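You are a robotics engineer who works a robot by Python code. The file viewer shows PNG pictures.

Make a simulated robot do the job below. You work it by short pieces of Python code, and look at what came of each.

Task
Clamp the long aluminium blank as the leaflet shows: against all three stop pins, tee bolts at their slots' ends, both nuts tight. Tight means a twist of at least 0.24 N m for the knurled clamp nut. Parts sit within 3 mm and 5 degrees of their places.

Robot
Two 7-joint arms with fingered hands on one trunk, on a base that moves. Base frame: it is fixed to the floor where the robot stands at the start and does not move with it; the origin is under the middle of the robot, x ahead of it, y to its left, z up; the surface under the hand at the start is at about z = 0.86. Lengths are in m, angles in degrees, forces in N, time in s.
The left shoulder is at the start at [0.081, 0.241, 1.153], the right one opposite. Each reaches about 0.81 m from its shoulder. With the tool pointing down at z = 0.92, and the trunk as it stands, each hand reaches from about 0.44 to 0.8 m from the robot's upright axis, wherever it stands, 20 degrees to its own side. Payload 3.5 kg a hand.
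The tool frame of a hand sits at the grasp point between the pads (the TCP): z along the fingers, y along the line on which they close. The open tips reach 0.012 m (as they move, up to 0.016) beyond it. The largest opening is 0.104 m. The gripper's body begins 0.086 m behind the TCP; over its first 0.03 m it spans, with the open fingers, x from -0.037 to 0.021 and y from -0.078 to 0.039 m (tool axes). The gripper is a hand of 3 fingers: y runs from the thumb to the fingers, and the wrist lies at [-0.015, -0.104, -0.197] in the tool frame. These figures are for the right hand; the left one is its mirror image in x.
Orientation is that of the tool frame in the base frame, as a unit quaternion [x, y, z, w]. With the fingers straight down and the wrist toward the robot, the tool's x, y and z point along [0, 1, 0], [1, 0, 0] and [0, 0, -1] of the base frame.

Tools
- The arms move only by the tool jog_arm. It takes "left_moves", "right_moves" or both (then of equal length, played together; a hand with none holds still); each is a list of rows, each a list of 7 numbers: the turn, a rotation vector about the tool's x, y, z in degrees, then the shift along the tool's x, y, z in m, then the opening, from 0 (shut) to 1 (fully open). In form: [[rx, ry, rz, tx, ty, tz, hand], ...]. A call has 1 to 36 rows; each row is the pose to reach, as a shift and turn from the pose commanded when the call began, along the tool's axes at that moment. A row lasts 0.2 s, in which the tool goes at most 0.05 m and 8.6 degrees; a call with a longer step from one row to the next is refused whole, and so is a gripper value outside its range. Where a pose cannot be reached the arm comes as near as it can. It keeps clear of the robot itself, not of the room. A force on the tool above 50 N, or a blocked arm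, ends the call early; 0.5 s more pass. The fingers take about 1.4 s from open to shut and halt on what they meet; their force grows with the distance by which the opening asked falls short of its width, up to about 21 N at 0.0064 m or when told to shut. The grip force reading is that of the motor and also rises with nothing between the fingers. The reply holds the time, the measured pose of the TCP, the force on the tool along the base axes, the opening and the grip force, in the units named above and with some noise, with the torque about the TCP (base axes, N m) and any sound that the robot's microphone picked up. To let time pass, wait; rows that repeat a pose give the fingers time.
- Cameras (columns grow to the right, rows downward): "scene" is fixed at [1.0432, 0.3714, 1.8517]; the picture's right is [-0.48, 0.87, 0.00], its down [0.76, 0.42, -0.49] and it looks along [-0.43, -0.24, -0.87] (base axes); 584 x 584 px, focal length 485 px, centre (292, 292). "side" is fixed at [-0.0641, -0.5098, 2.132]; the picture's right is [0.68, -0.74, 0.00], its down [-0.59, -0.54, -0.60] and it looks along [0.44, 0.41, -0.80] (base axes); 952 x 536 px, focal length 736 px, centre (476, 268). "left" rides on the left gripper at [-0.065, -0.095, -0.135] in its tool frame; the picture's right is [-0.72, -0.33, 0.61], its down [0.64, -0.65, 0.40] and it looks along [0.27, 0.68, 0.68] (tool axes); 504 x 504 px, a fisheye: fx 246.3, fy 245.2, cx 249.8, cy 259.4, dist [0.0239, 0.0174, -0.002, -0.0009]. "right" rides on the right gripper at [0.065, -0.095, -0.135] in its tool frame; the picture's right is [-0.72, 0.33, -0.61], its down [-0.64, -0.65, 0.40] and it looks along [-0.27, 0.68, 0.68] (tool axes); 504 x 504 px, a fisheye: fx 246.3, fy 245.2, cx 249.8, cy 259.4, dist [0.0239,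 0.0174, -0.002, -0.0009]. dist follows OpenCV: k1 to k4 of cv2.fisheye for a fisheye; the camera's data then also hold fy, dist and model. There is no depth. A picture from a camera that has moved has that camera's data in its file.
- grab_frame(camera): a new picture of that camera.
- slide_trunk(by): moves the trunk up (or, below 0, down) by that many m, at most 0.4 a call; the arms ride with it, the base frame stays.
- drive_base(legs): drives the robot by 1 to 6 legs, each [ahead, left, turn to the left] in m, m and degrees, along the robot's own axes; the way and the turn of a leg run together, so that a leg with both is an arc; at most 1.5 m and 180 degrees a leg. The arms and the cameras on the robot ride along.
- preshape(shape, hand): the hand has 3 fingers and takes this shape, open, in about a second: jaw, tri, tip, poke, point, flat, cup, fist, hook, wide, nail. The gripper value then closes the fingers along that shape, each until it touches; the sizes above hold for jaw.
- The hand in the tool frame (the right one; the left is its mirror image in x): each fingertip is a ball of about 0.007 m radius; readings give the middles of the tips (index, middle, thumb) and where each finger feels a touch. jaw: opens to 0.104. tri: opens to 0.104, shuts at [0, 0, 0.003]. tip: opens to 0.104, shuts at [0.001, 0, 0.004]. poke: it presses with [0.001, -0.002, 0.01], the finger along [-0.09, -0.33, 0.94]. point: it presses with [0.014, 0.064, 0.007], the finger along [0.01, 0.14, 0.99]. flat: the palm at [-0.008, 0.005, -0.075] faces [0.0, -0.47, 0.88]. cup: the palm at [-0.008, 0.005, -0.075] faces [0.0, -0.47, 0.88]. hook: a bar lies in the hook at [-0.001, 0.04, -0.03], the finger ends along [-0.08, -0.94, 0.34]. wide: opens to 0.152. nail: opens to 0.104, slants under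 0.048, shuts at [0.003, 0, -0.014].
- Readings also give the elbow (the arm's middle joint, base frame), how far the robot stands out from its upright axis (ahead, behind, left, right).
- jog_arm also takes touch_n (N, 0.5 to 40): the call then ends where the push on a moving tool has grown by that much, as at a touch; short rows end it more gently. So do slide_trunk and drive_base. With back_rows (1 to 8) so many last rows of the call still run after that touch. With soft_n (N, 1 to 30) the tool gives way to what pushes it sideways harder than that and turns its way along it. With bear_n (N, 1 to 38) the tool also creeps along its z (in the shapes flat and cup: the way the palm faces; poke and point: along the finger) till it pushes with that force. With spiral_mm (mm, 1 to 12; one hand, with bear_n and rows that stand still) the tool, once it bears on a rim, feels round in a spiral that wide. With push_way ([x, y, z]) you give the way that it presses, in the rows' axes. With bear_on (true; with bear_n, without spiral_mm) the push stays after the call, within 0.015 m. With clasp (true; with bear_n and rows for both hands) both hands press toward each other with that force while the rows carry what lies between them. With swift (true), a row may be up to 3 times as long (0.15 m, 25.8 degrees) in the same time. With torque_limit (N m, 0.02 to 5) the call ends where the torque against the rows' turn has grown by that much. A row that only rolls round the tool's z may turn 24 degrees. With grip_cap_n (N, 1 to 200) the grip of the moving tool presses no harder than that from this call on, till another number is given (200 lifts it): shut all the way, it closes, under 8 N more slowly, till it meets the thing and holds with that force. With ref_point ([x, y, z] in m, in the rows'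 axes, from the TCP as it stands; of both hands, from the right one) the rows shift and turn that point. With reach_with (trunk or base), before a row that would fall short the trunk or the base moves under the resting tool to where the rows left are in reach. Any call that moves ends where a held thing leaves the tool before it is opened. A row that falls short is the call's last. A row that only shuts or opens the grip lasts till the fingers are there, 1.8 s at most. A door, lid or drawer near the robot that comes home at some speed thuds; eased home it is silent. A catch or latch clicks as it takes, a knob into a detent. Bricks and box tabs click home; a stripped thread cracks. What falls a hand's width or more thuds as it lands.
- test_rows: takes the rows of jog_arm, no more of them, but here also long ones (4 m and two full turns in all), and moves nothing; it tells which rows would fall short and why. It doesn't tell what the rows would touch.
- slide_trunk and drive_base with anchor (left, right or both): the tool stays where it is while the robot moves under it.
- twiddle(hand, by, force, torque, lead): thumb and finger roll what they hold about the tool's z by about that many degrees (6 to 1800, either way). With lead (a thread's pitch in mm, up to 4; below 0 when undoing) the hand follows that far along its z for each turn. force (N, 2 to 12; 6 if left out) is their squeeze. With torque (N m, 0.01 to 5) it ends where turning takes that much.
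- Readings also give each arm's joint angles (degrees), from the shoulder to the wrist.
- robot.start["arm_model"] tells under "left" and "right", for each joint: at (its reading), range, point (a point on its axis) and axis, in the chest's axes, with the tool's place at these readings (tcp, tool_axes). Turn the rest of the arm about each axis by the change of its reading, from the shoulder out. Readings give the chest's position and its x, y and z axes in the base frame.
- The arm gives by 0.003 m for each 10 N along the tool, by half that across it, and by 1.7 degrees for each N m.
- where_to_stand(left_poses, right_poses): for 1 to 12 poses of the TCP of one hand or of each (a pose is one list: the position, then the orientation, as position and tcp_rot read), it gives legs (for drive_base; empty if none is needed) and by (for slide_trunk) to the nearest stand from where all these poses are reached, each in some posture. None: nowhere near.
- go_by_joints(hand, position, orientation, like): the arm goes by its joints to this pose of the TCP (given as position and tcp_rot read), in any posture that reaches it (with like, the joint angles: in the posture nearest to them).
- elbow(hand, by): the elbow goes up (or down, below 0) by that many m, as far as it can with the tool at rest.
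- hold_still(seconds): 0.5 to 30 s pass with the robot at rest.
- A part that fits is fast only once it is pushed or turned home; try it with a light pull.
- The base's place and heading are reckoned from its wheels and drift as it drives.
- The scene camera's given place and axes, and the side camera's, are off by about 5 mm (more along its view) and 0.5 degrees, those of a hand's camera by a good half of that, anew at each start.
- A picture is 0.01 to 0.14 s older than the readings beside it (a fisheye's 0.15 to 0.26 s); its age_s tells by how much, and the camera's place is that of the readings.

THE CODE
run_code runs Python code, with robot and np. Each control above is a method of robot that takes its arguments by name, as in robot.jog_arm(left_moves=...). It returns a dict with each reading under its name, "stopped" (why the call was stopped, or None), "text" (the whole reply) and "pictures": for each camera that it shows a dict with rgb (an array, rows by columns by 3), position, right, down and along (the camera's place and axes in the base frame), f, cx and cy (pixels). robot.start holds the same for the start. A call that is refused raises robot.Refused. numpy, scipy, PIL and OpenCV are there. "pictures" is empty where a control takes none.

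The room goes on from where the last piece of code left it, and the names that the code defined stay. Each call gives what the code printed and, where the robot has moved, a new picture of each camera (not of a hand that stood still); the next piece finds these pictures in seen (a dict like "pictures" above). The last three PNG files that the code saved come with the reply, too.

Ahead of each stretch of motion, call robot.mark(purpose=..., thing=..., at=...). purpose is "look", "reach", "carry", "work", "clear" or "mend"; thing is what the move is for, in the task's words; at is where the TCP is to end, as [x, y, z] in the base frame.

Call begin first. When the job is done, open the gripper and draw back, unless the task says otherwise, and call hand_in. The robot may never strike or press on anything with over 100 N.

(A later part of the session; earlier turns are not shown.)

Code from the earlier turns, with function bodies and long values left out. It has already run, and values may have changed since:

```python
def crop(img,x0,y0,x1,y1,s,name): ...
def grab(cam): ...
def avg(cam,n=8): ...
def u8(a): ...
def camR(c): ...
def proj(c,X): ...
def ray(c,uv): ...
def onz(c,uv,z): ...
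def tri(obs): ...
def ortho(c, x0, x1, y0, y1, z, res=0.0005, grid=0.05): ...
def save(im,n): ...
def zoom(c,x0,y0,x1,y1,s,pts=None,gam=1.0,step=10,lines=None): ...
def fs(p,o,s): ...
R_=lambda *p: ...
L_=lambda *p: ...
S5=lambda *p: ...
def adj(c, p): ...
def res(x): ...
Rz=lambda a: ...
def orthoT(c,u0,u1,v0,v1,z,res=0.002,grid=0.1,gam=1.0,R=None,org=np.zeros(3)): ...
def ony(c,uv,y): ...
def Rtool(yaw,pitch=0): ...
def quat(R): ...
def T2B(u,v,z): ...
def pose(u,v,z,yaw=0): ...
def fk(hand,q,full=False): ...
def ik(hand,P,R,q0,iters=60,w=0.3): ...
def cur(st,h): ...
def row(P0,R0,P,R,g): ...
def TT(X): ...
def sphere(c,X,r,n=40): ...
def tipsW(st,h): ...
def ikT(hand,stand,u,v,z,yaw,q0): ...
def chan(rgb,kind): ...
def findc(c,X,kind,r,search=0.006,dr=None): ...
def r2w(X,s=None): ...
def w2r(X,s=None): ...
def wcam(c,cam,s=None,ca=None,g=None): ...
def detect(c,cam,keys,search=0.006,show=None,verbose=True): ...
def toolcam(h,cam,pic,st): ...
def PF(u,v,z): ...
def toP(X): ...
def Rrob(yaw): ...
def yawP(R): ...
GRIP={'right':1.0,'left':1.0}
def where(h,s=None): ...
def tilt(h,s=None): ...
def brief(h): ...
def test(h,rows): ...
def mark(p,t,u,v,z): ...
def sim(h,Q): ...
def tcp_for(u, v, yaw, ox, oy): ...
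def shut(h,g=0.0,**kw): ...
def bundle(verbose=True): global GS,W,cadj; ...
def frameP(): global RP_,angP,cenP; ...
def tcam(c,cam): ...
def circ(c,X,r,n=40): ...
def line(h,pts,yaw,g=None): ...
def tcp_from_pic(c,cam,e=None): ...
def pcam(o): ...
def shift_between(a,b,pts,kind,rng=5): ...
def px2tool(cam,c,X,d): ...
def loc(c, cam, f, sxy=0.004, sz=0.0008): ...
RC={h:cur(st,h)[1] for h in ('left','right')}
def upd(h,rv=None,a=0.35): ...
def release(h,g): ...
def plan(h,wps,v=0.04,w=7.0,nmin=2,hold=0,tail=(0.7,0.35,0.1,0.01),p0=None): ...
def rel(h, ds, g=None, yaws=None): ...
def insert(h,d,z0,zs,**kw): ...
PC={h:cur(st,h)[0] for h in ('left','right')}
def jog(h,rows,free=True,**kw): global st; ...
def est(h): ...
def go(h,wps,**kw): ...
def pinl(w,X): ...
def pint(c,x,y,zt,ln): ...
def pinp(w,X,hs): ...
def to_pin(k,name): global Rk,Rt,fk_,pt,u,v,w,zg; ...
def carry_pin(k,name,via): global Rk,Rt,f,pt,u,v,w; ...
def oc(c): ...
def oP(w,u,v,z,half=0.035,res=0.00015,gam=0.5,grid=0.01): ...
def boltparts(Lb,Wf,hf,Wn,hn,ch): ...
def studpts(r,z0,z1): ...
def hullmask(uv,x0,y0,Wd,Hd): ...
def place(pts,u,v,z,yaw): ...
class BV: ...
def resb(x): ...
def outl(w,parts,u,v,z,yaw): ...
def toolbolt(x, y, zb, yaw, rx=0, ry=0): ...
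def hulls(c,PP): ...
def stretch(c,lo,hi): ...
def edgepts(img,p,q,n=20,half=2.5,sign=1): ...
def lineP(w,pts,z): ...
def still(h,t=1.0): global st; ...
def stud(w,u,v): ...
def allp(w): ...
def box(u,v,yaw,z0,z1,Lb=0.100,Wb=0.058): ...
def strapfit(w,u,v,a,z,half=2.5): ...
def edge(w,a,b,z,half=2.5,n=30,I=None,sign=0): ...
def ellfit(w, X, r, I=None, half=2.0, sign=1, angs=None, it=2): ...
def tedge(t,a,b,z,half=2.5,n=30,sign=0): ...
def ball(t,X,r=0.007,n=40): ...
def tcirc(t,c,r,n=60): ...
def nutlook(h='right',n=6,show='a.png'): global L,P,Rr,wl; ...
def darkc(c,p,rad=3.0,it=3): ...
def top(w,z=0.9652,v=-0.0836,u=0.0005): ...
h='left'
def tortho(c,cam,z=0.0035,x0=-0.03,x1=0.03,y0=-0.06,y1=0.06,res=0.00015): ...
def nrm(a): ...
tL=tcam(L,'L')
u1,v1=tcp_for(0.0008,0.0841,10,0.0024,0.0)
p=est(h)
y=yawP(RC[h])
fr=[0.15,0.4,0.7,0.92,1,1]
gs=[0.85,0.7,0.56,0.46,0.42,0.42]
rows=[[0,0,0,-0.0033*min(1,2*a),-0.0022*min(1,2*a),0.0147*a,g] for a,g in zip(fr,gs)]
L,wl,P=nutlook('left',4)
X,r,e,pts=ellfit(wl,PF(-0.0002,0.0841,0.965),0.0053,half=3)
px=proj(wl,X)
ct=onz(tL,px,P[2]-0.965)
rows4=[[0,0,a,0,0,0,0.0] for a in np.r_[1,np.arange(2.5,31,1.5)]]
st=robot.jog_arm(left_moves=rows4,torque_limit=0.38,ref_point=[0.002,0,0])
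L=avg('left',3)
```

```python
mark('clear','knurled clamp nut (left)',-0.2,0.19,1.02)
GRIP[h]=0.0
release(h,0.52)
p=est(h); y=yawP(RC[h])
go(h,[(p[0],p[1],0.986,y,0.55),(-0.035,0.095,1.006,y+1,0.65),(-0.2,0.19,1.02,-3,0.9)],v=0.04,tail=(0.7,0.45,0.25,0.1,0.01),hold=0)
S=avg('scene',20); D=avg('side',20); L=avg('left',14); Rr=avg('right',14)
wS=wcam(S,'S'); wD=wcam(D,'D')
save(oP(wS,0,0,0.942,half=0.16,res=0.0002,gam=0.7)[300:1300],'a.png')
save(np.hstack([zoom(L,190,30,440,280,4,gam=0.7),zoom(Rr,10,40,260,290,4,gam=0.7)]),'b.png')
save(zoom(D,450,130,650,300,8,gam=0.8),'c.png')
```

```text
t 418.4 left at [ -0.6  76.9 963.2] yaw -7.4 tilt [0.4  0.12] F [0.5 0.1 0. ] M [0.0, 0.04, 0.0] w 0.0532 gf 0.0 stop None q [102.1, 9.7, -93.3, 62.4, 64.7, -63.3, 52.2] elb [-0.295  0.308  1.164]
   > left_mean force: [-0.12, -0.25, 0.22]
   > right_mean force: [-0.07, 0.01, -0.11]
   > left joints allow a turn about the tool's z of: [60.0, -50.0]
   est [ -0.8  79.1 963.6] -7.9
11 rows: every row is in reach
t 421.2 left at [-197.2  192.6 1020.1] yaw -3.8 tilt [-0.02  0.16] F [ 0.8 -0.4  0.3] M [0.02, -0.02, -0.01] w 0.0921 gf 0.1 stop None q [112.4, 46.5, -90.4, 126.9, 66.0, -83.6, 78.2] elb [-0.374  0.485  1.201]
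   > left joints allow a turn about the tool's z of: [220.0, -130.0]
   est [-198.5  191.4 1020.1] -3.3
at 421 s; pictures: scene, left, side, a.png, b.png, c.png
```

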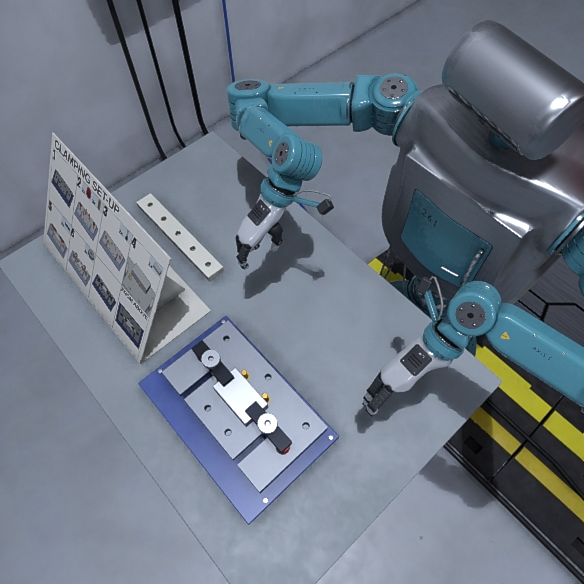

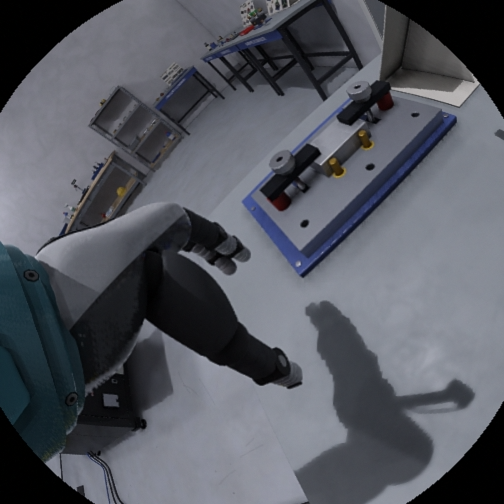

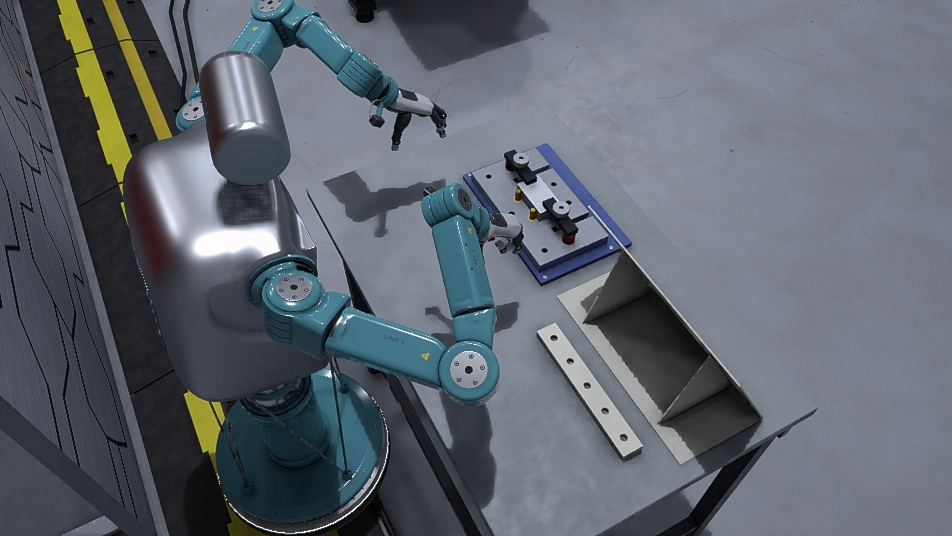

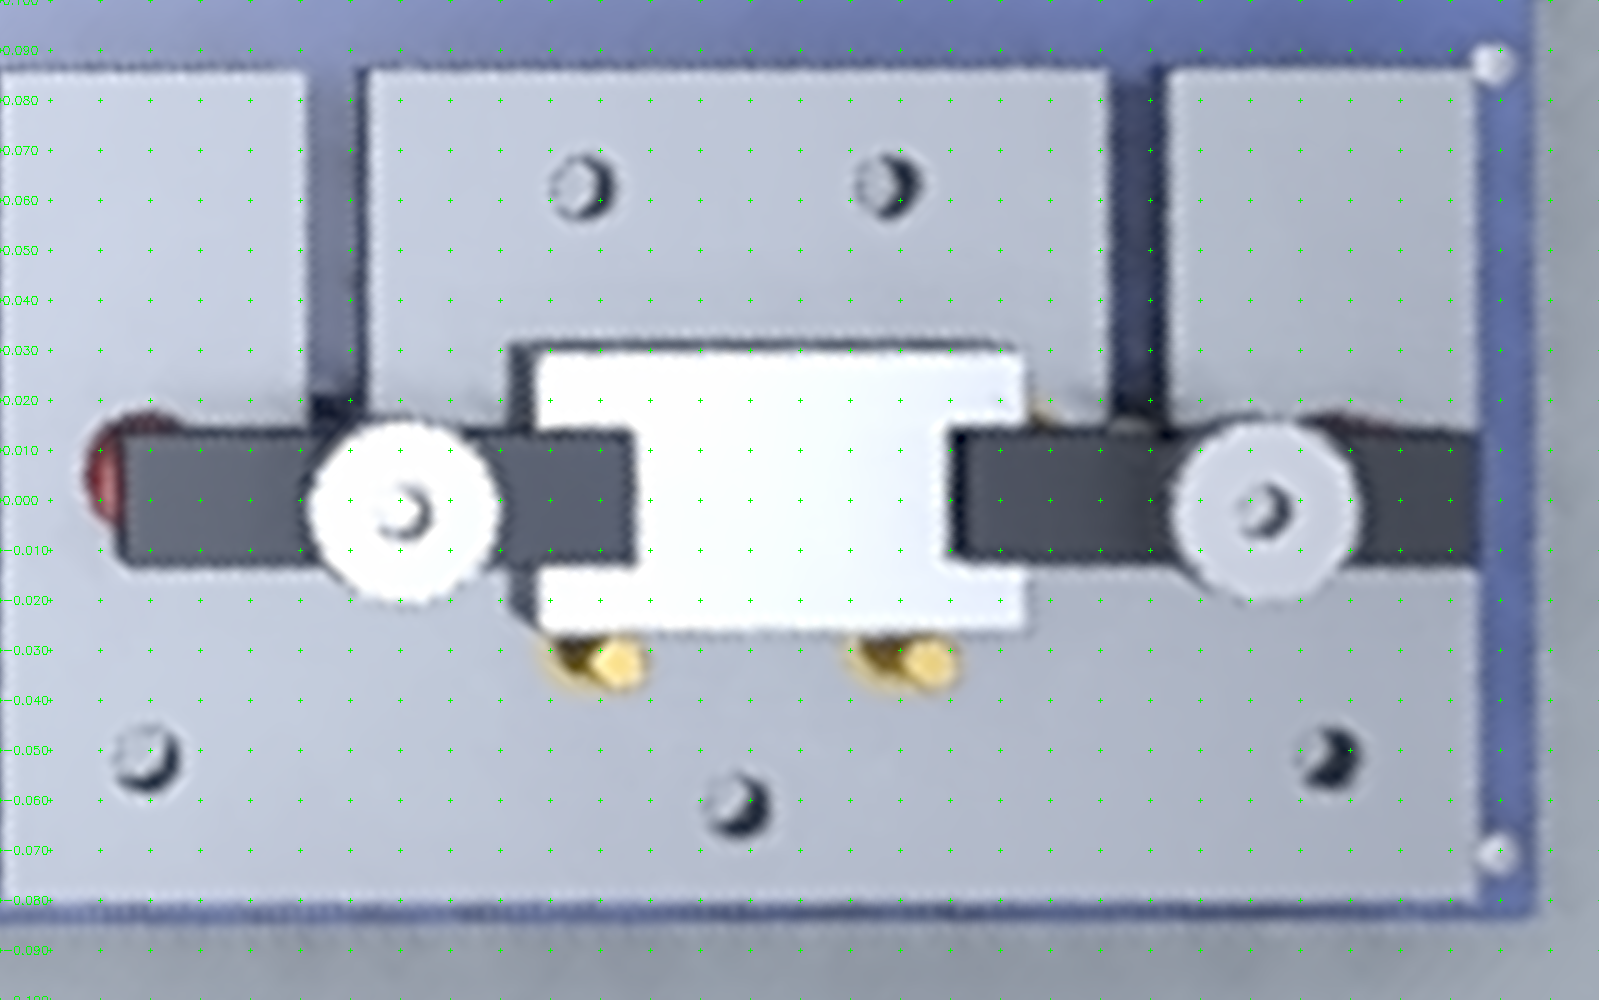

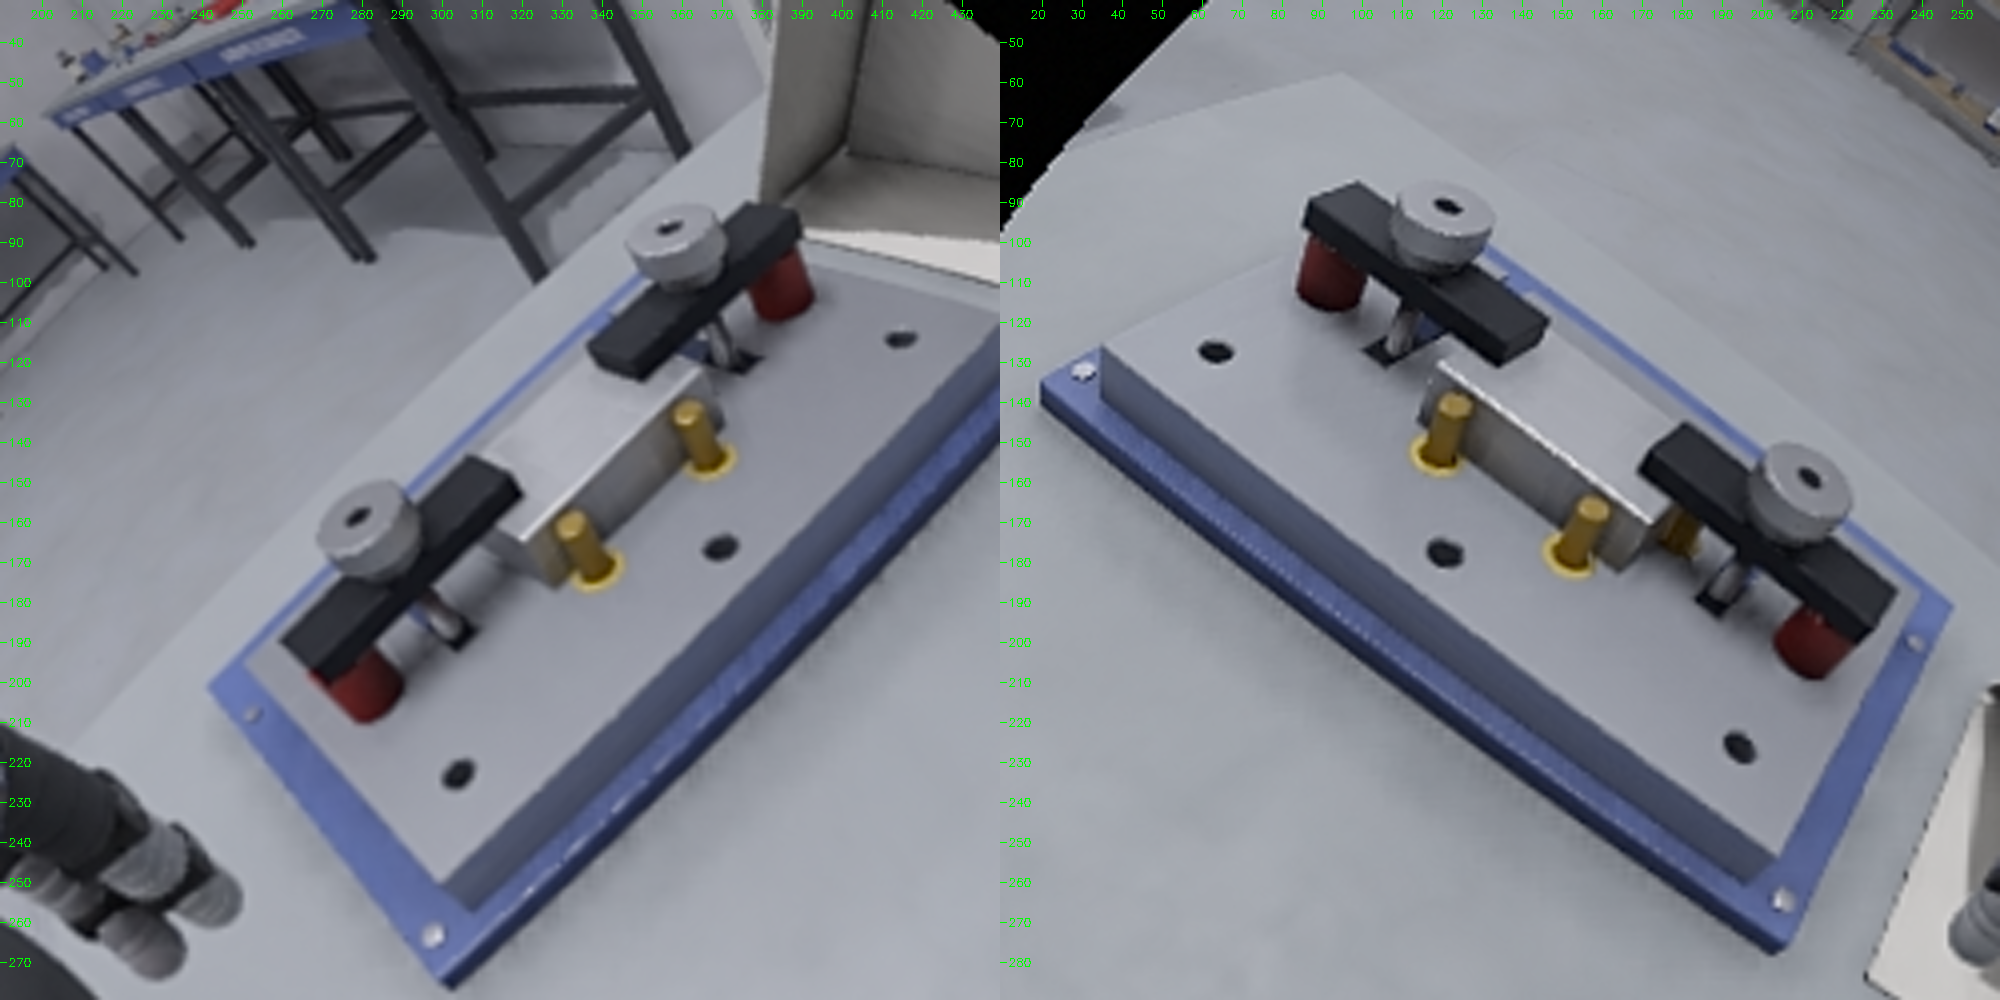

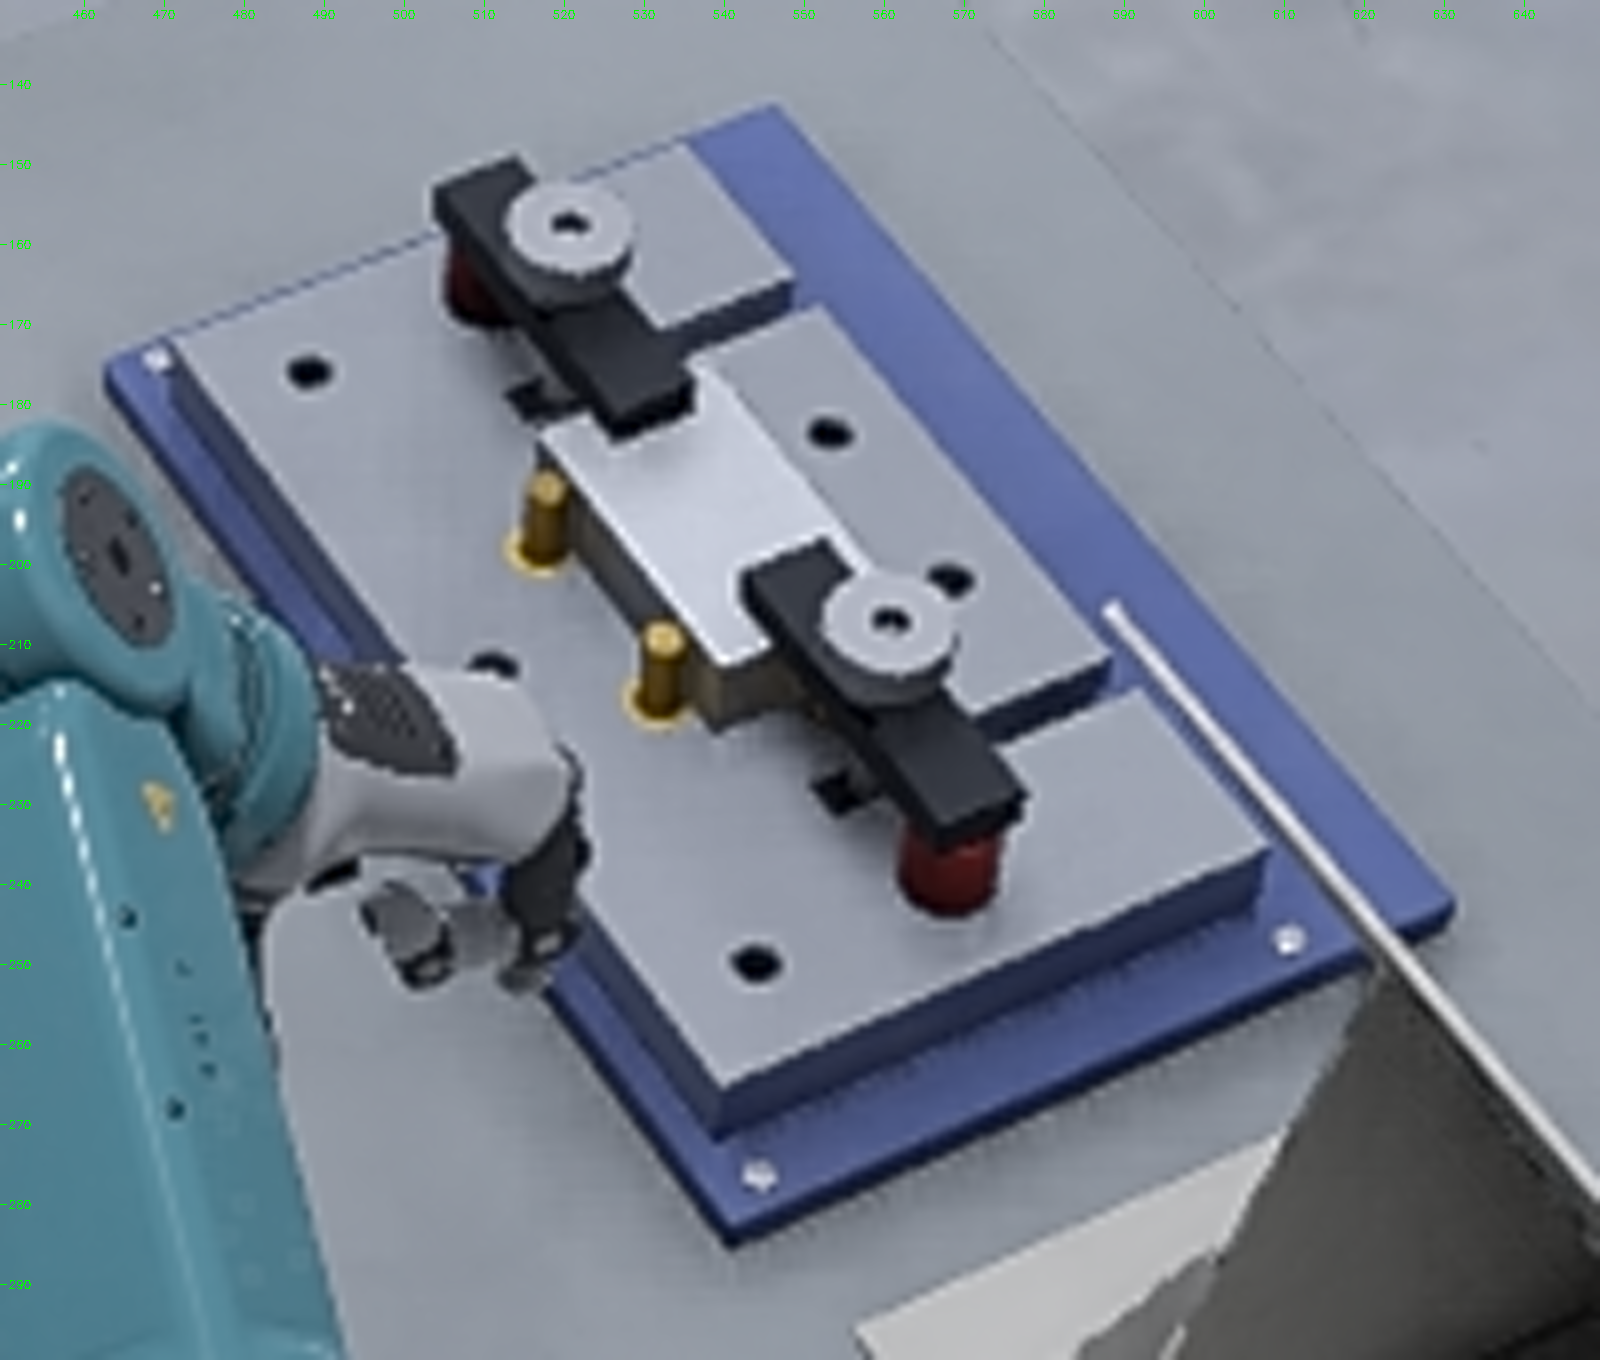

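```python
for nm,w in (('S',wS),('D',wD)):
    print(nm,'blank far',edge(w,(0.028,-0.04),(0.028,0.025),0.928,half=1.5),'near',edge(w,(-0.029,-0.02),(-0.029,0.02),0.928,half=1.5))
print('blank ends S',edge(wS,(-0.026,-0.05),(-0.017,-0.05),0.928,half=1.5),edge(wS,(-0.026,0.049),(-0.017,0.049),0.928,half=1.5))
for s in (1,-1):
    print('strap',s,'near edge',edge(wS,(-0.013,s*0.035),(-0.013,s*0.133),0.942,half=1.2,n=50))
fR=detect(Rr,'R',['h1','h2','h3','yB','yC'],0.005,None,verbose=False); _,_,wr=loc(Rr,'R',fR,sz=0.0015)
fL=detect(L,'L',['h1','h2','h3','yB','yC'],0.005,None,verbose=False); _,_,wll=loc(L,'L',fL,sz=0.0015)
for s in (1,-1):
    X0=PF(0,s*0.084,0.965); ob=[(w,darkc(w,proj(w,X0),r)) for w,r in ((wr,4),(wll,3.5),(wD,2.5))]
    X3,rs=tri(ob); print('nut',s,toP(X3)*1000,rs)
print('blank bottom near (R cam)',edge(wr,(-0.029,-0.018),(-0.029,0.018),0.900,half=1.5))
save(zoom(S,35,120,185,370,6,gam=1.0),'a.png')
```

```text
S blank far (array([ 28.37,  -7.24, 928.  ]), 90.02, 0.07) near (array([-28.05,   0.12, 928.  ]), 89.27, 0.31)
D blank far (array([ 27.85,  -7.77, 928.  ]), 90.07, 0.29) near (array([-28.85,  -0.04, 928.  ]), 90.3, 0.12)
blank ends S (array([-21.48, -49.51, 928.  ]), -0.29, 0.08) (array([-21.5,  48.9, 928. ]), -0.15, 0.07)
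strap 1 near edge (array([-13.46,  84.62, 942.  ]), 90.26, 1.04)
strap -1 near edge (array([-13.27, -83.43, 942.  ]), -90.17, 1.01)
loc shift mm [-0.1  0.2  0.6] res 0.39
loc shift mm [ 0.1  0.9 -1.3] res 0.29
nut 1 [  0.3186  84.3886 965.1623] [array([-0.26, -0.12]), array([-0.03, -0.12]), array([0.11, 0.11])]
nut -1 [  0.9038 -83.4125 965.2321] [array([-0.02, -0.17]), array([-0.01, -0.02]), array([-0.  ,  0.12])]
blank bottom near (R cam) (array([-28.33,   0.03, 900.  ]), 90.09, 0.16)
at 421 s; pictures: a.png
```

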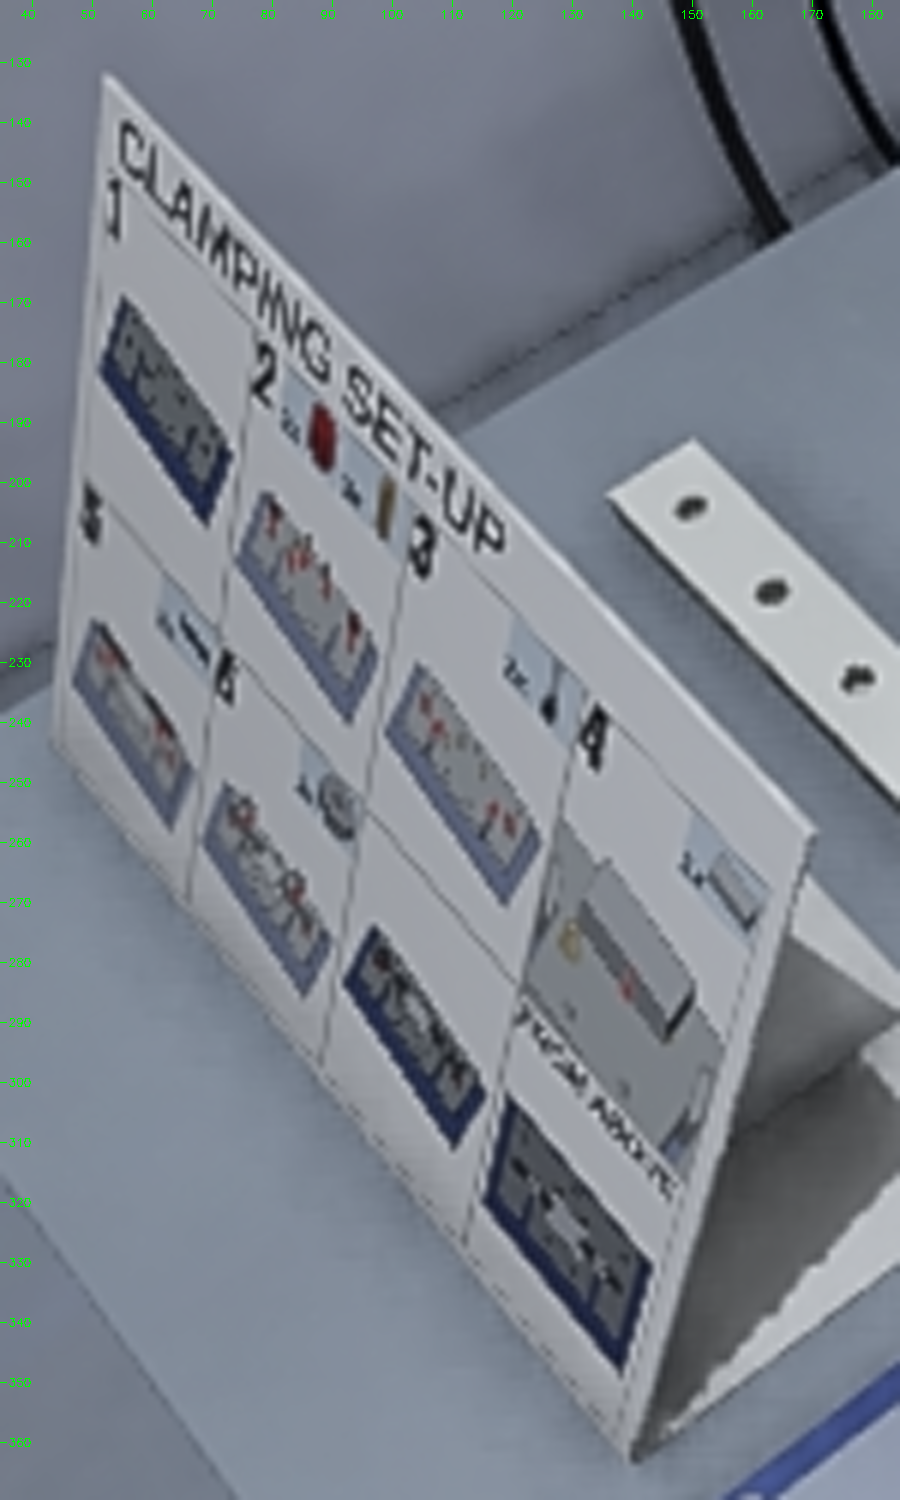

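Request:
hand_in()

```text
Handed in.
```

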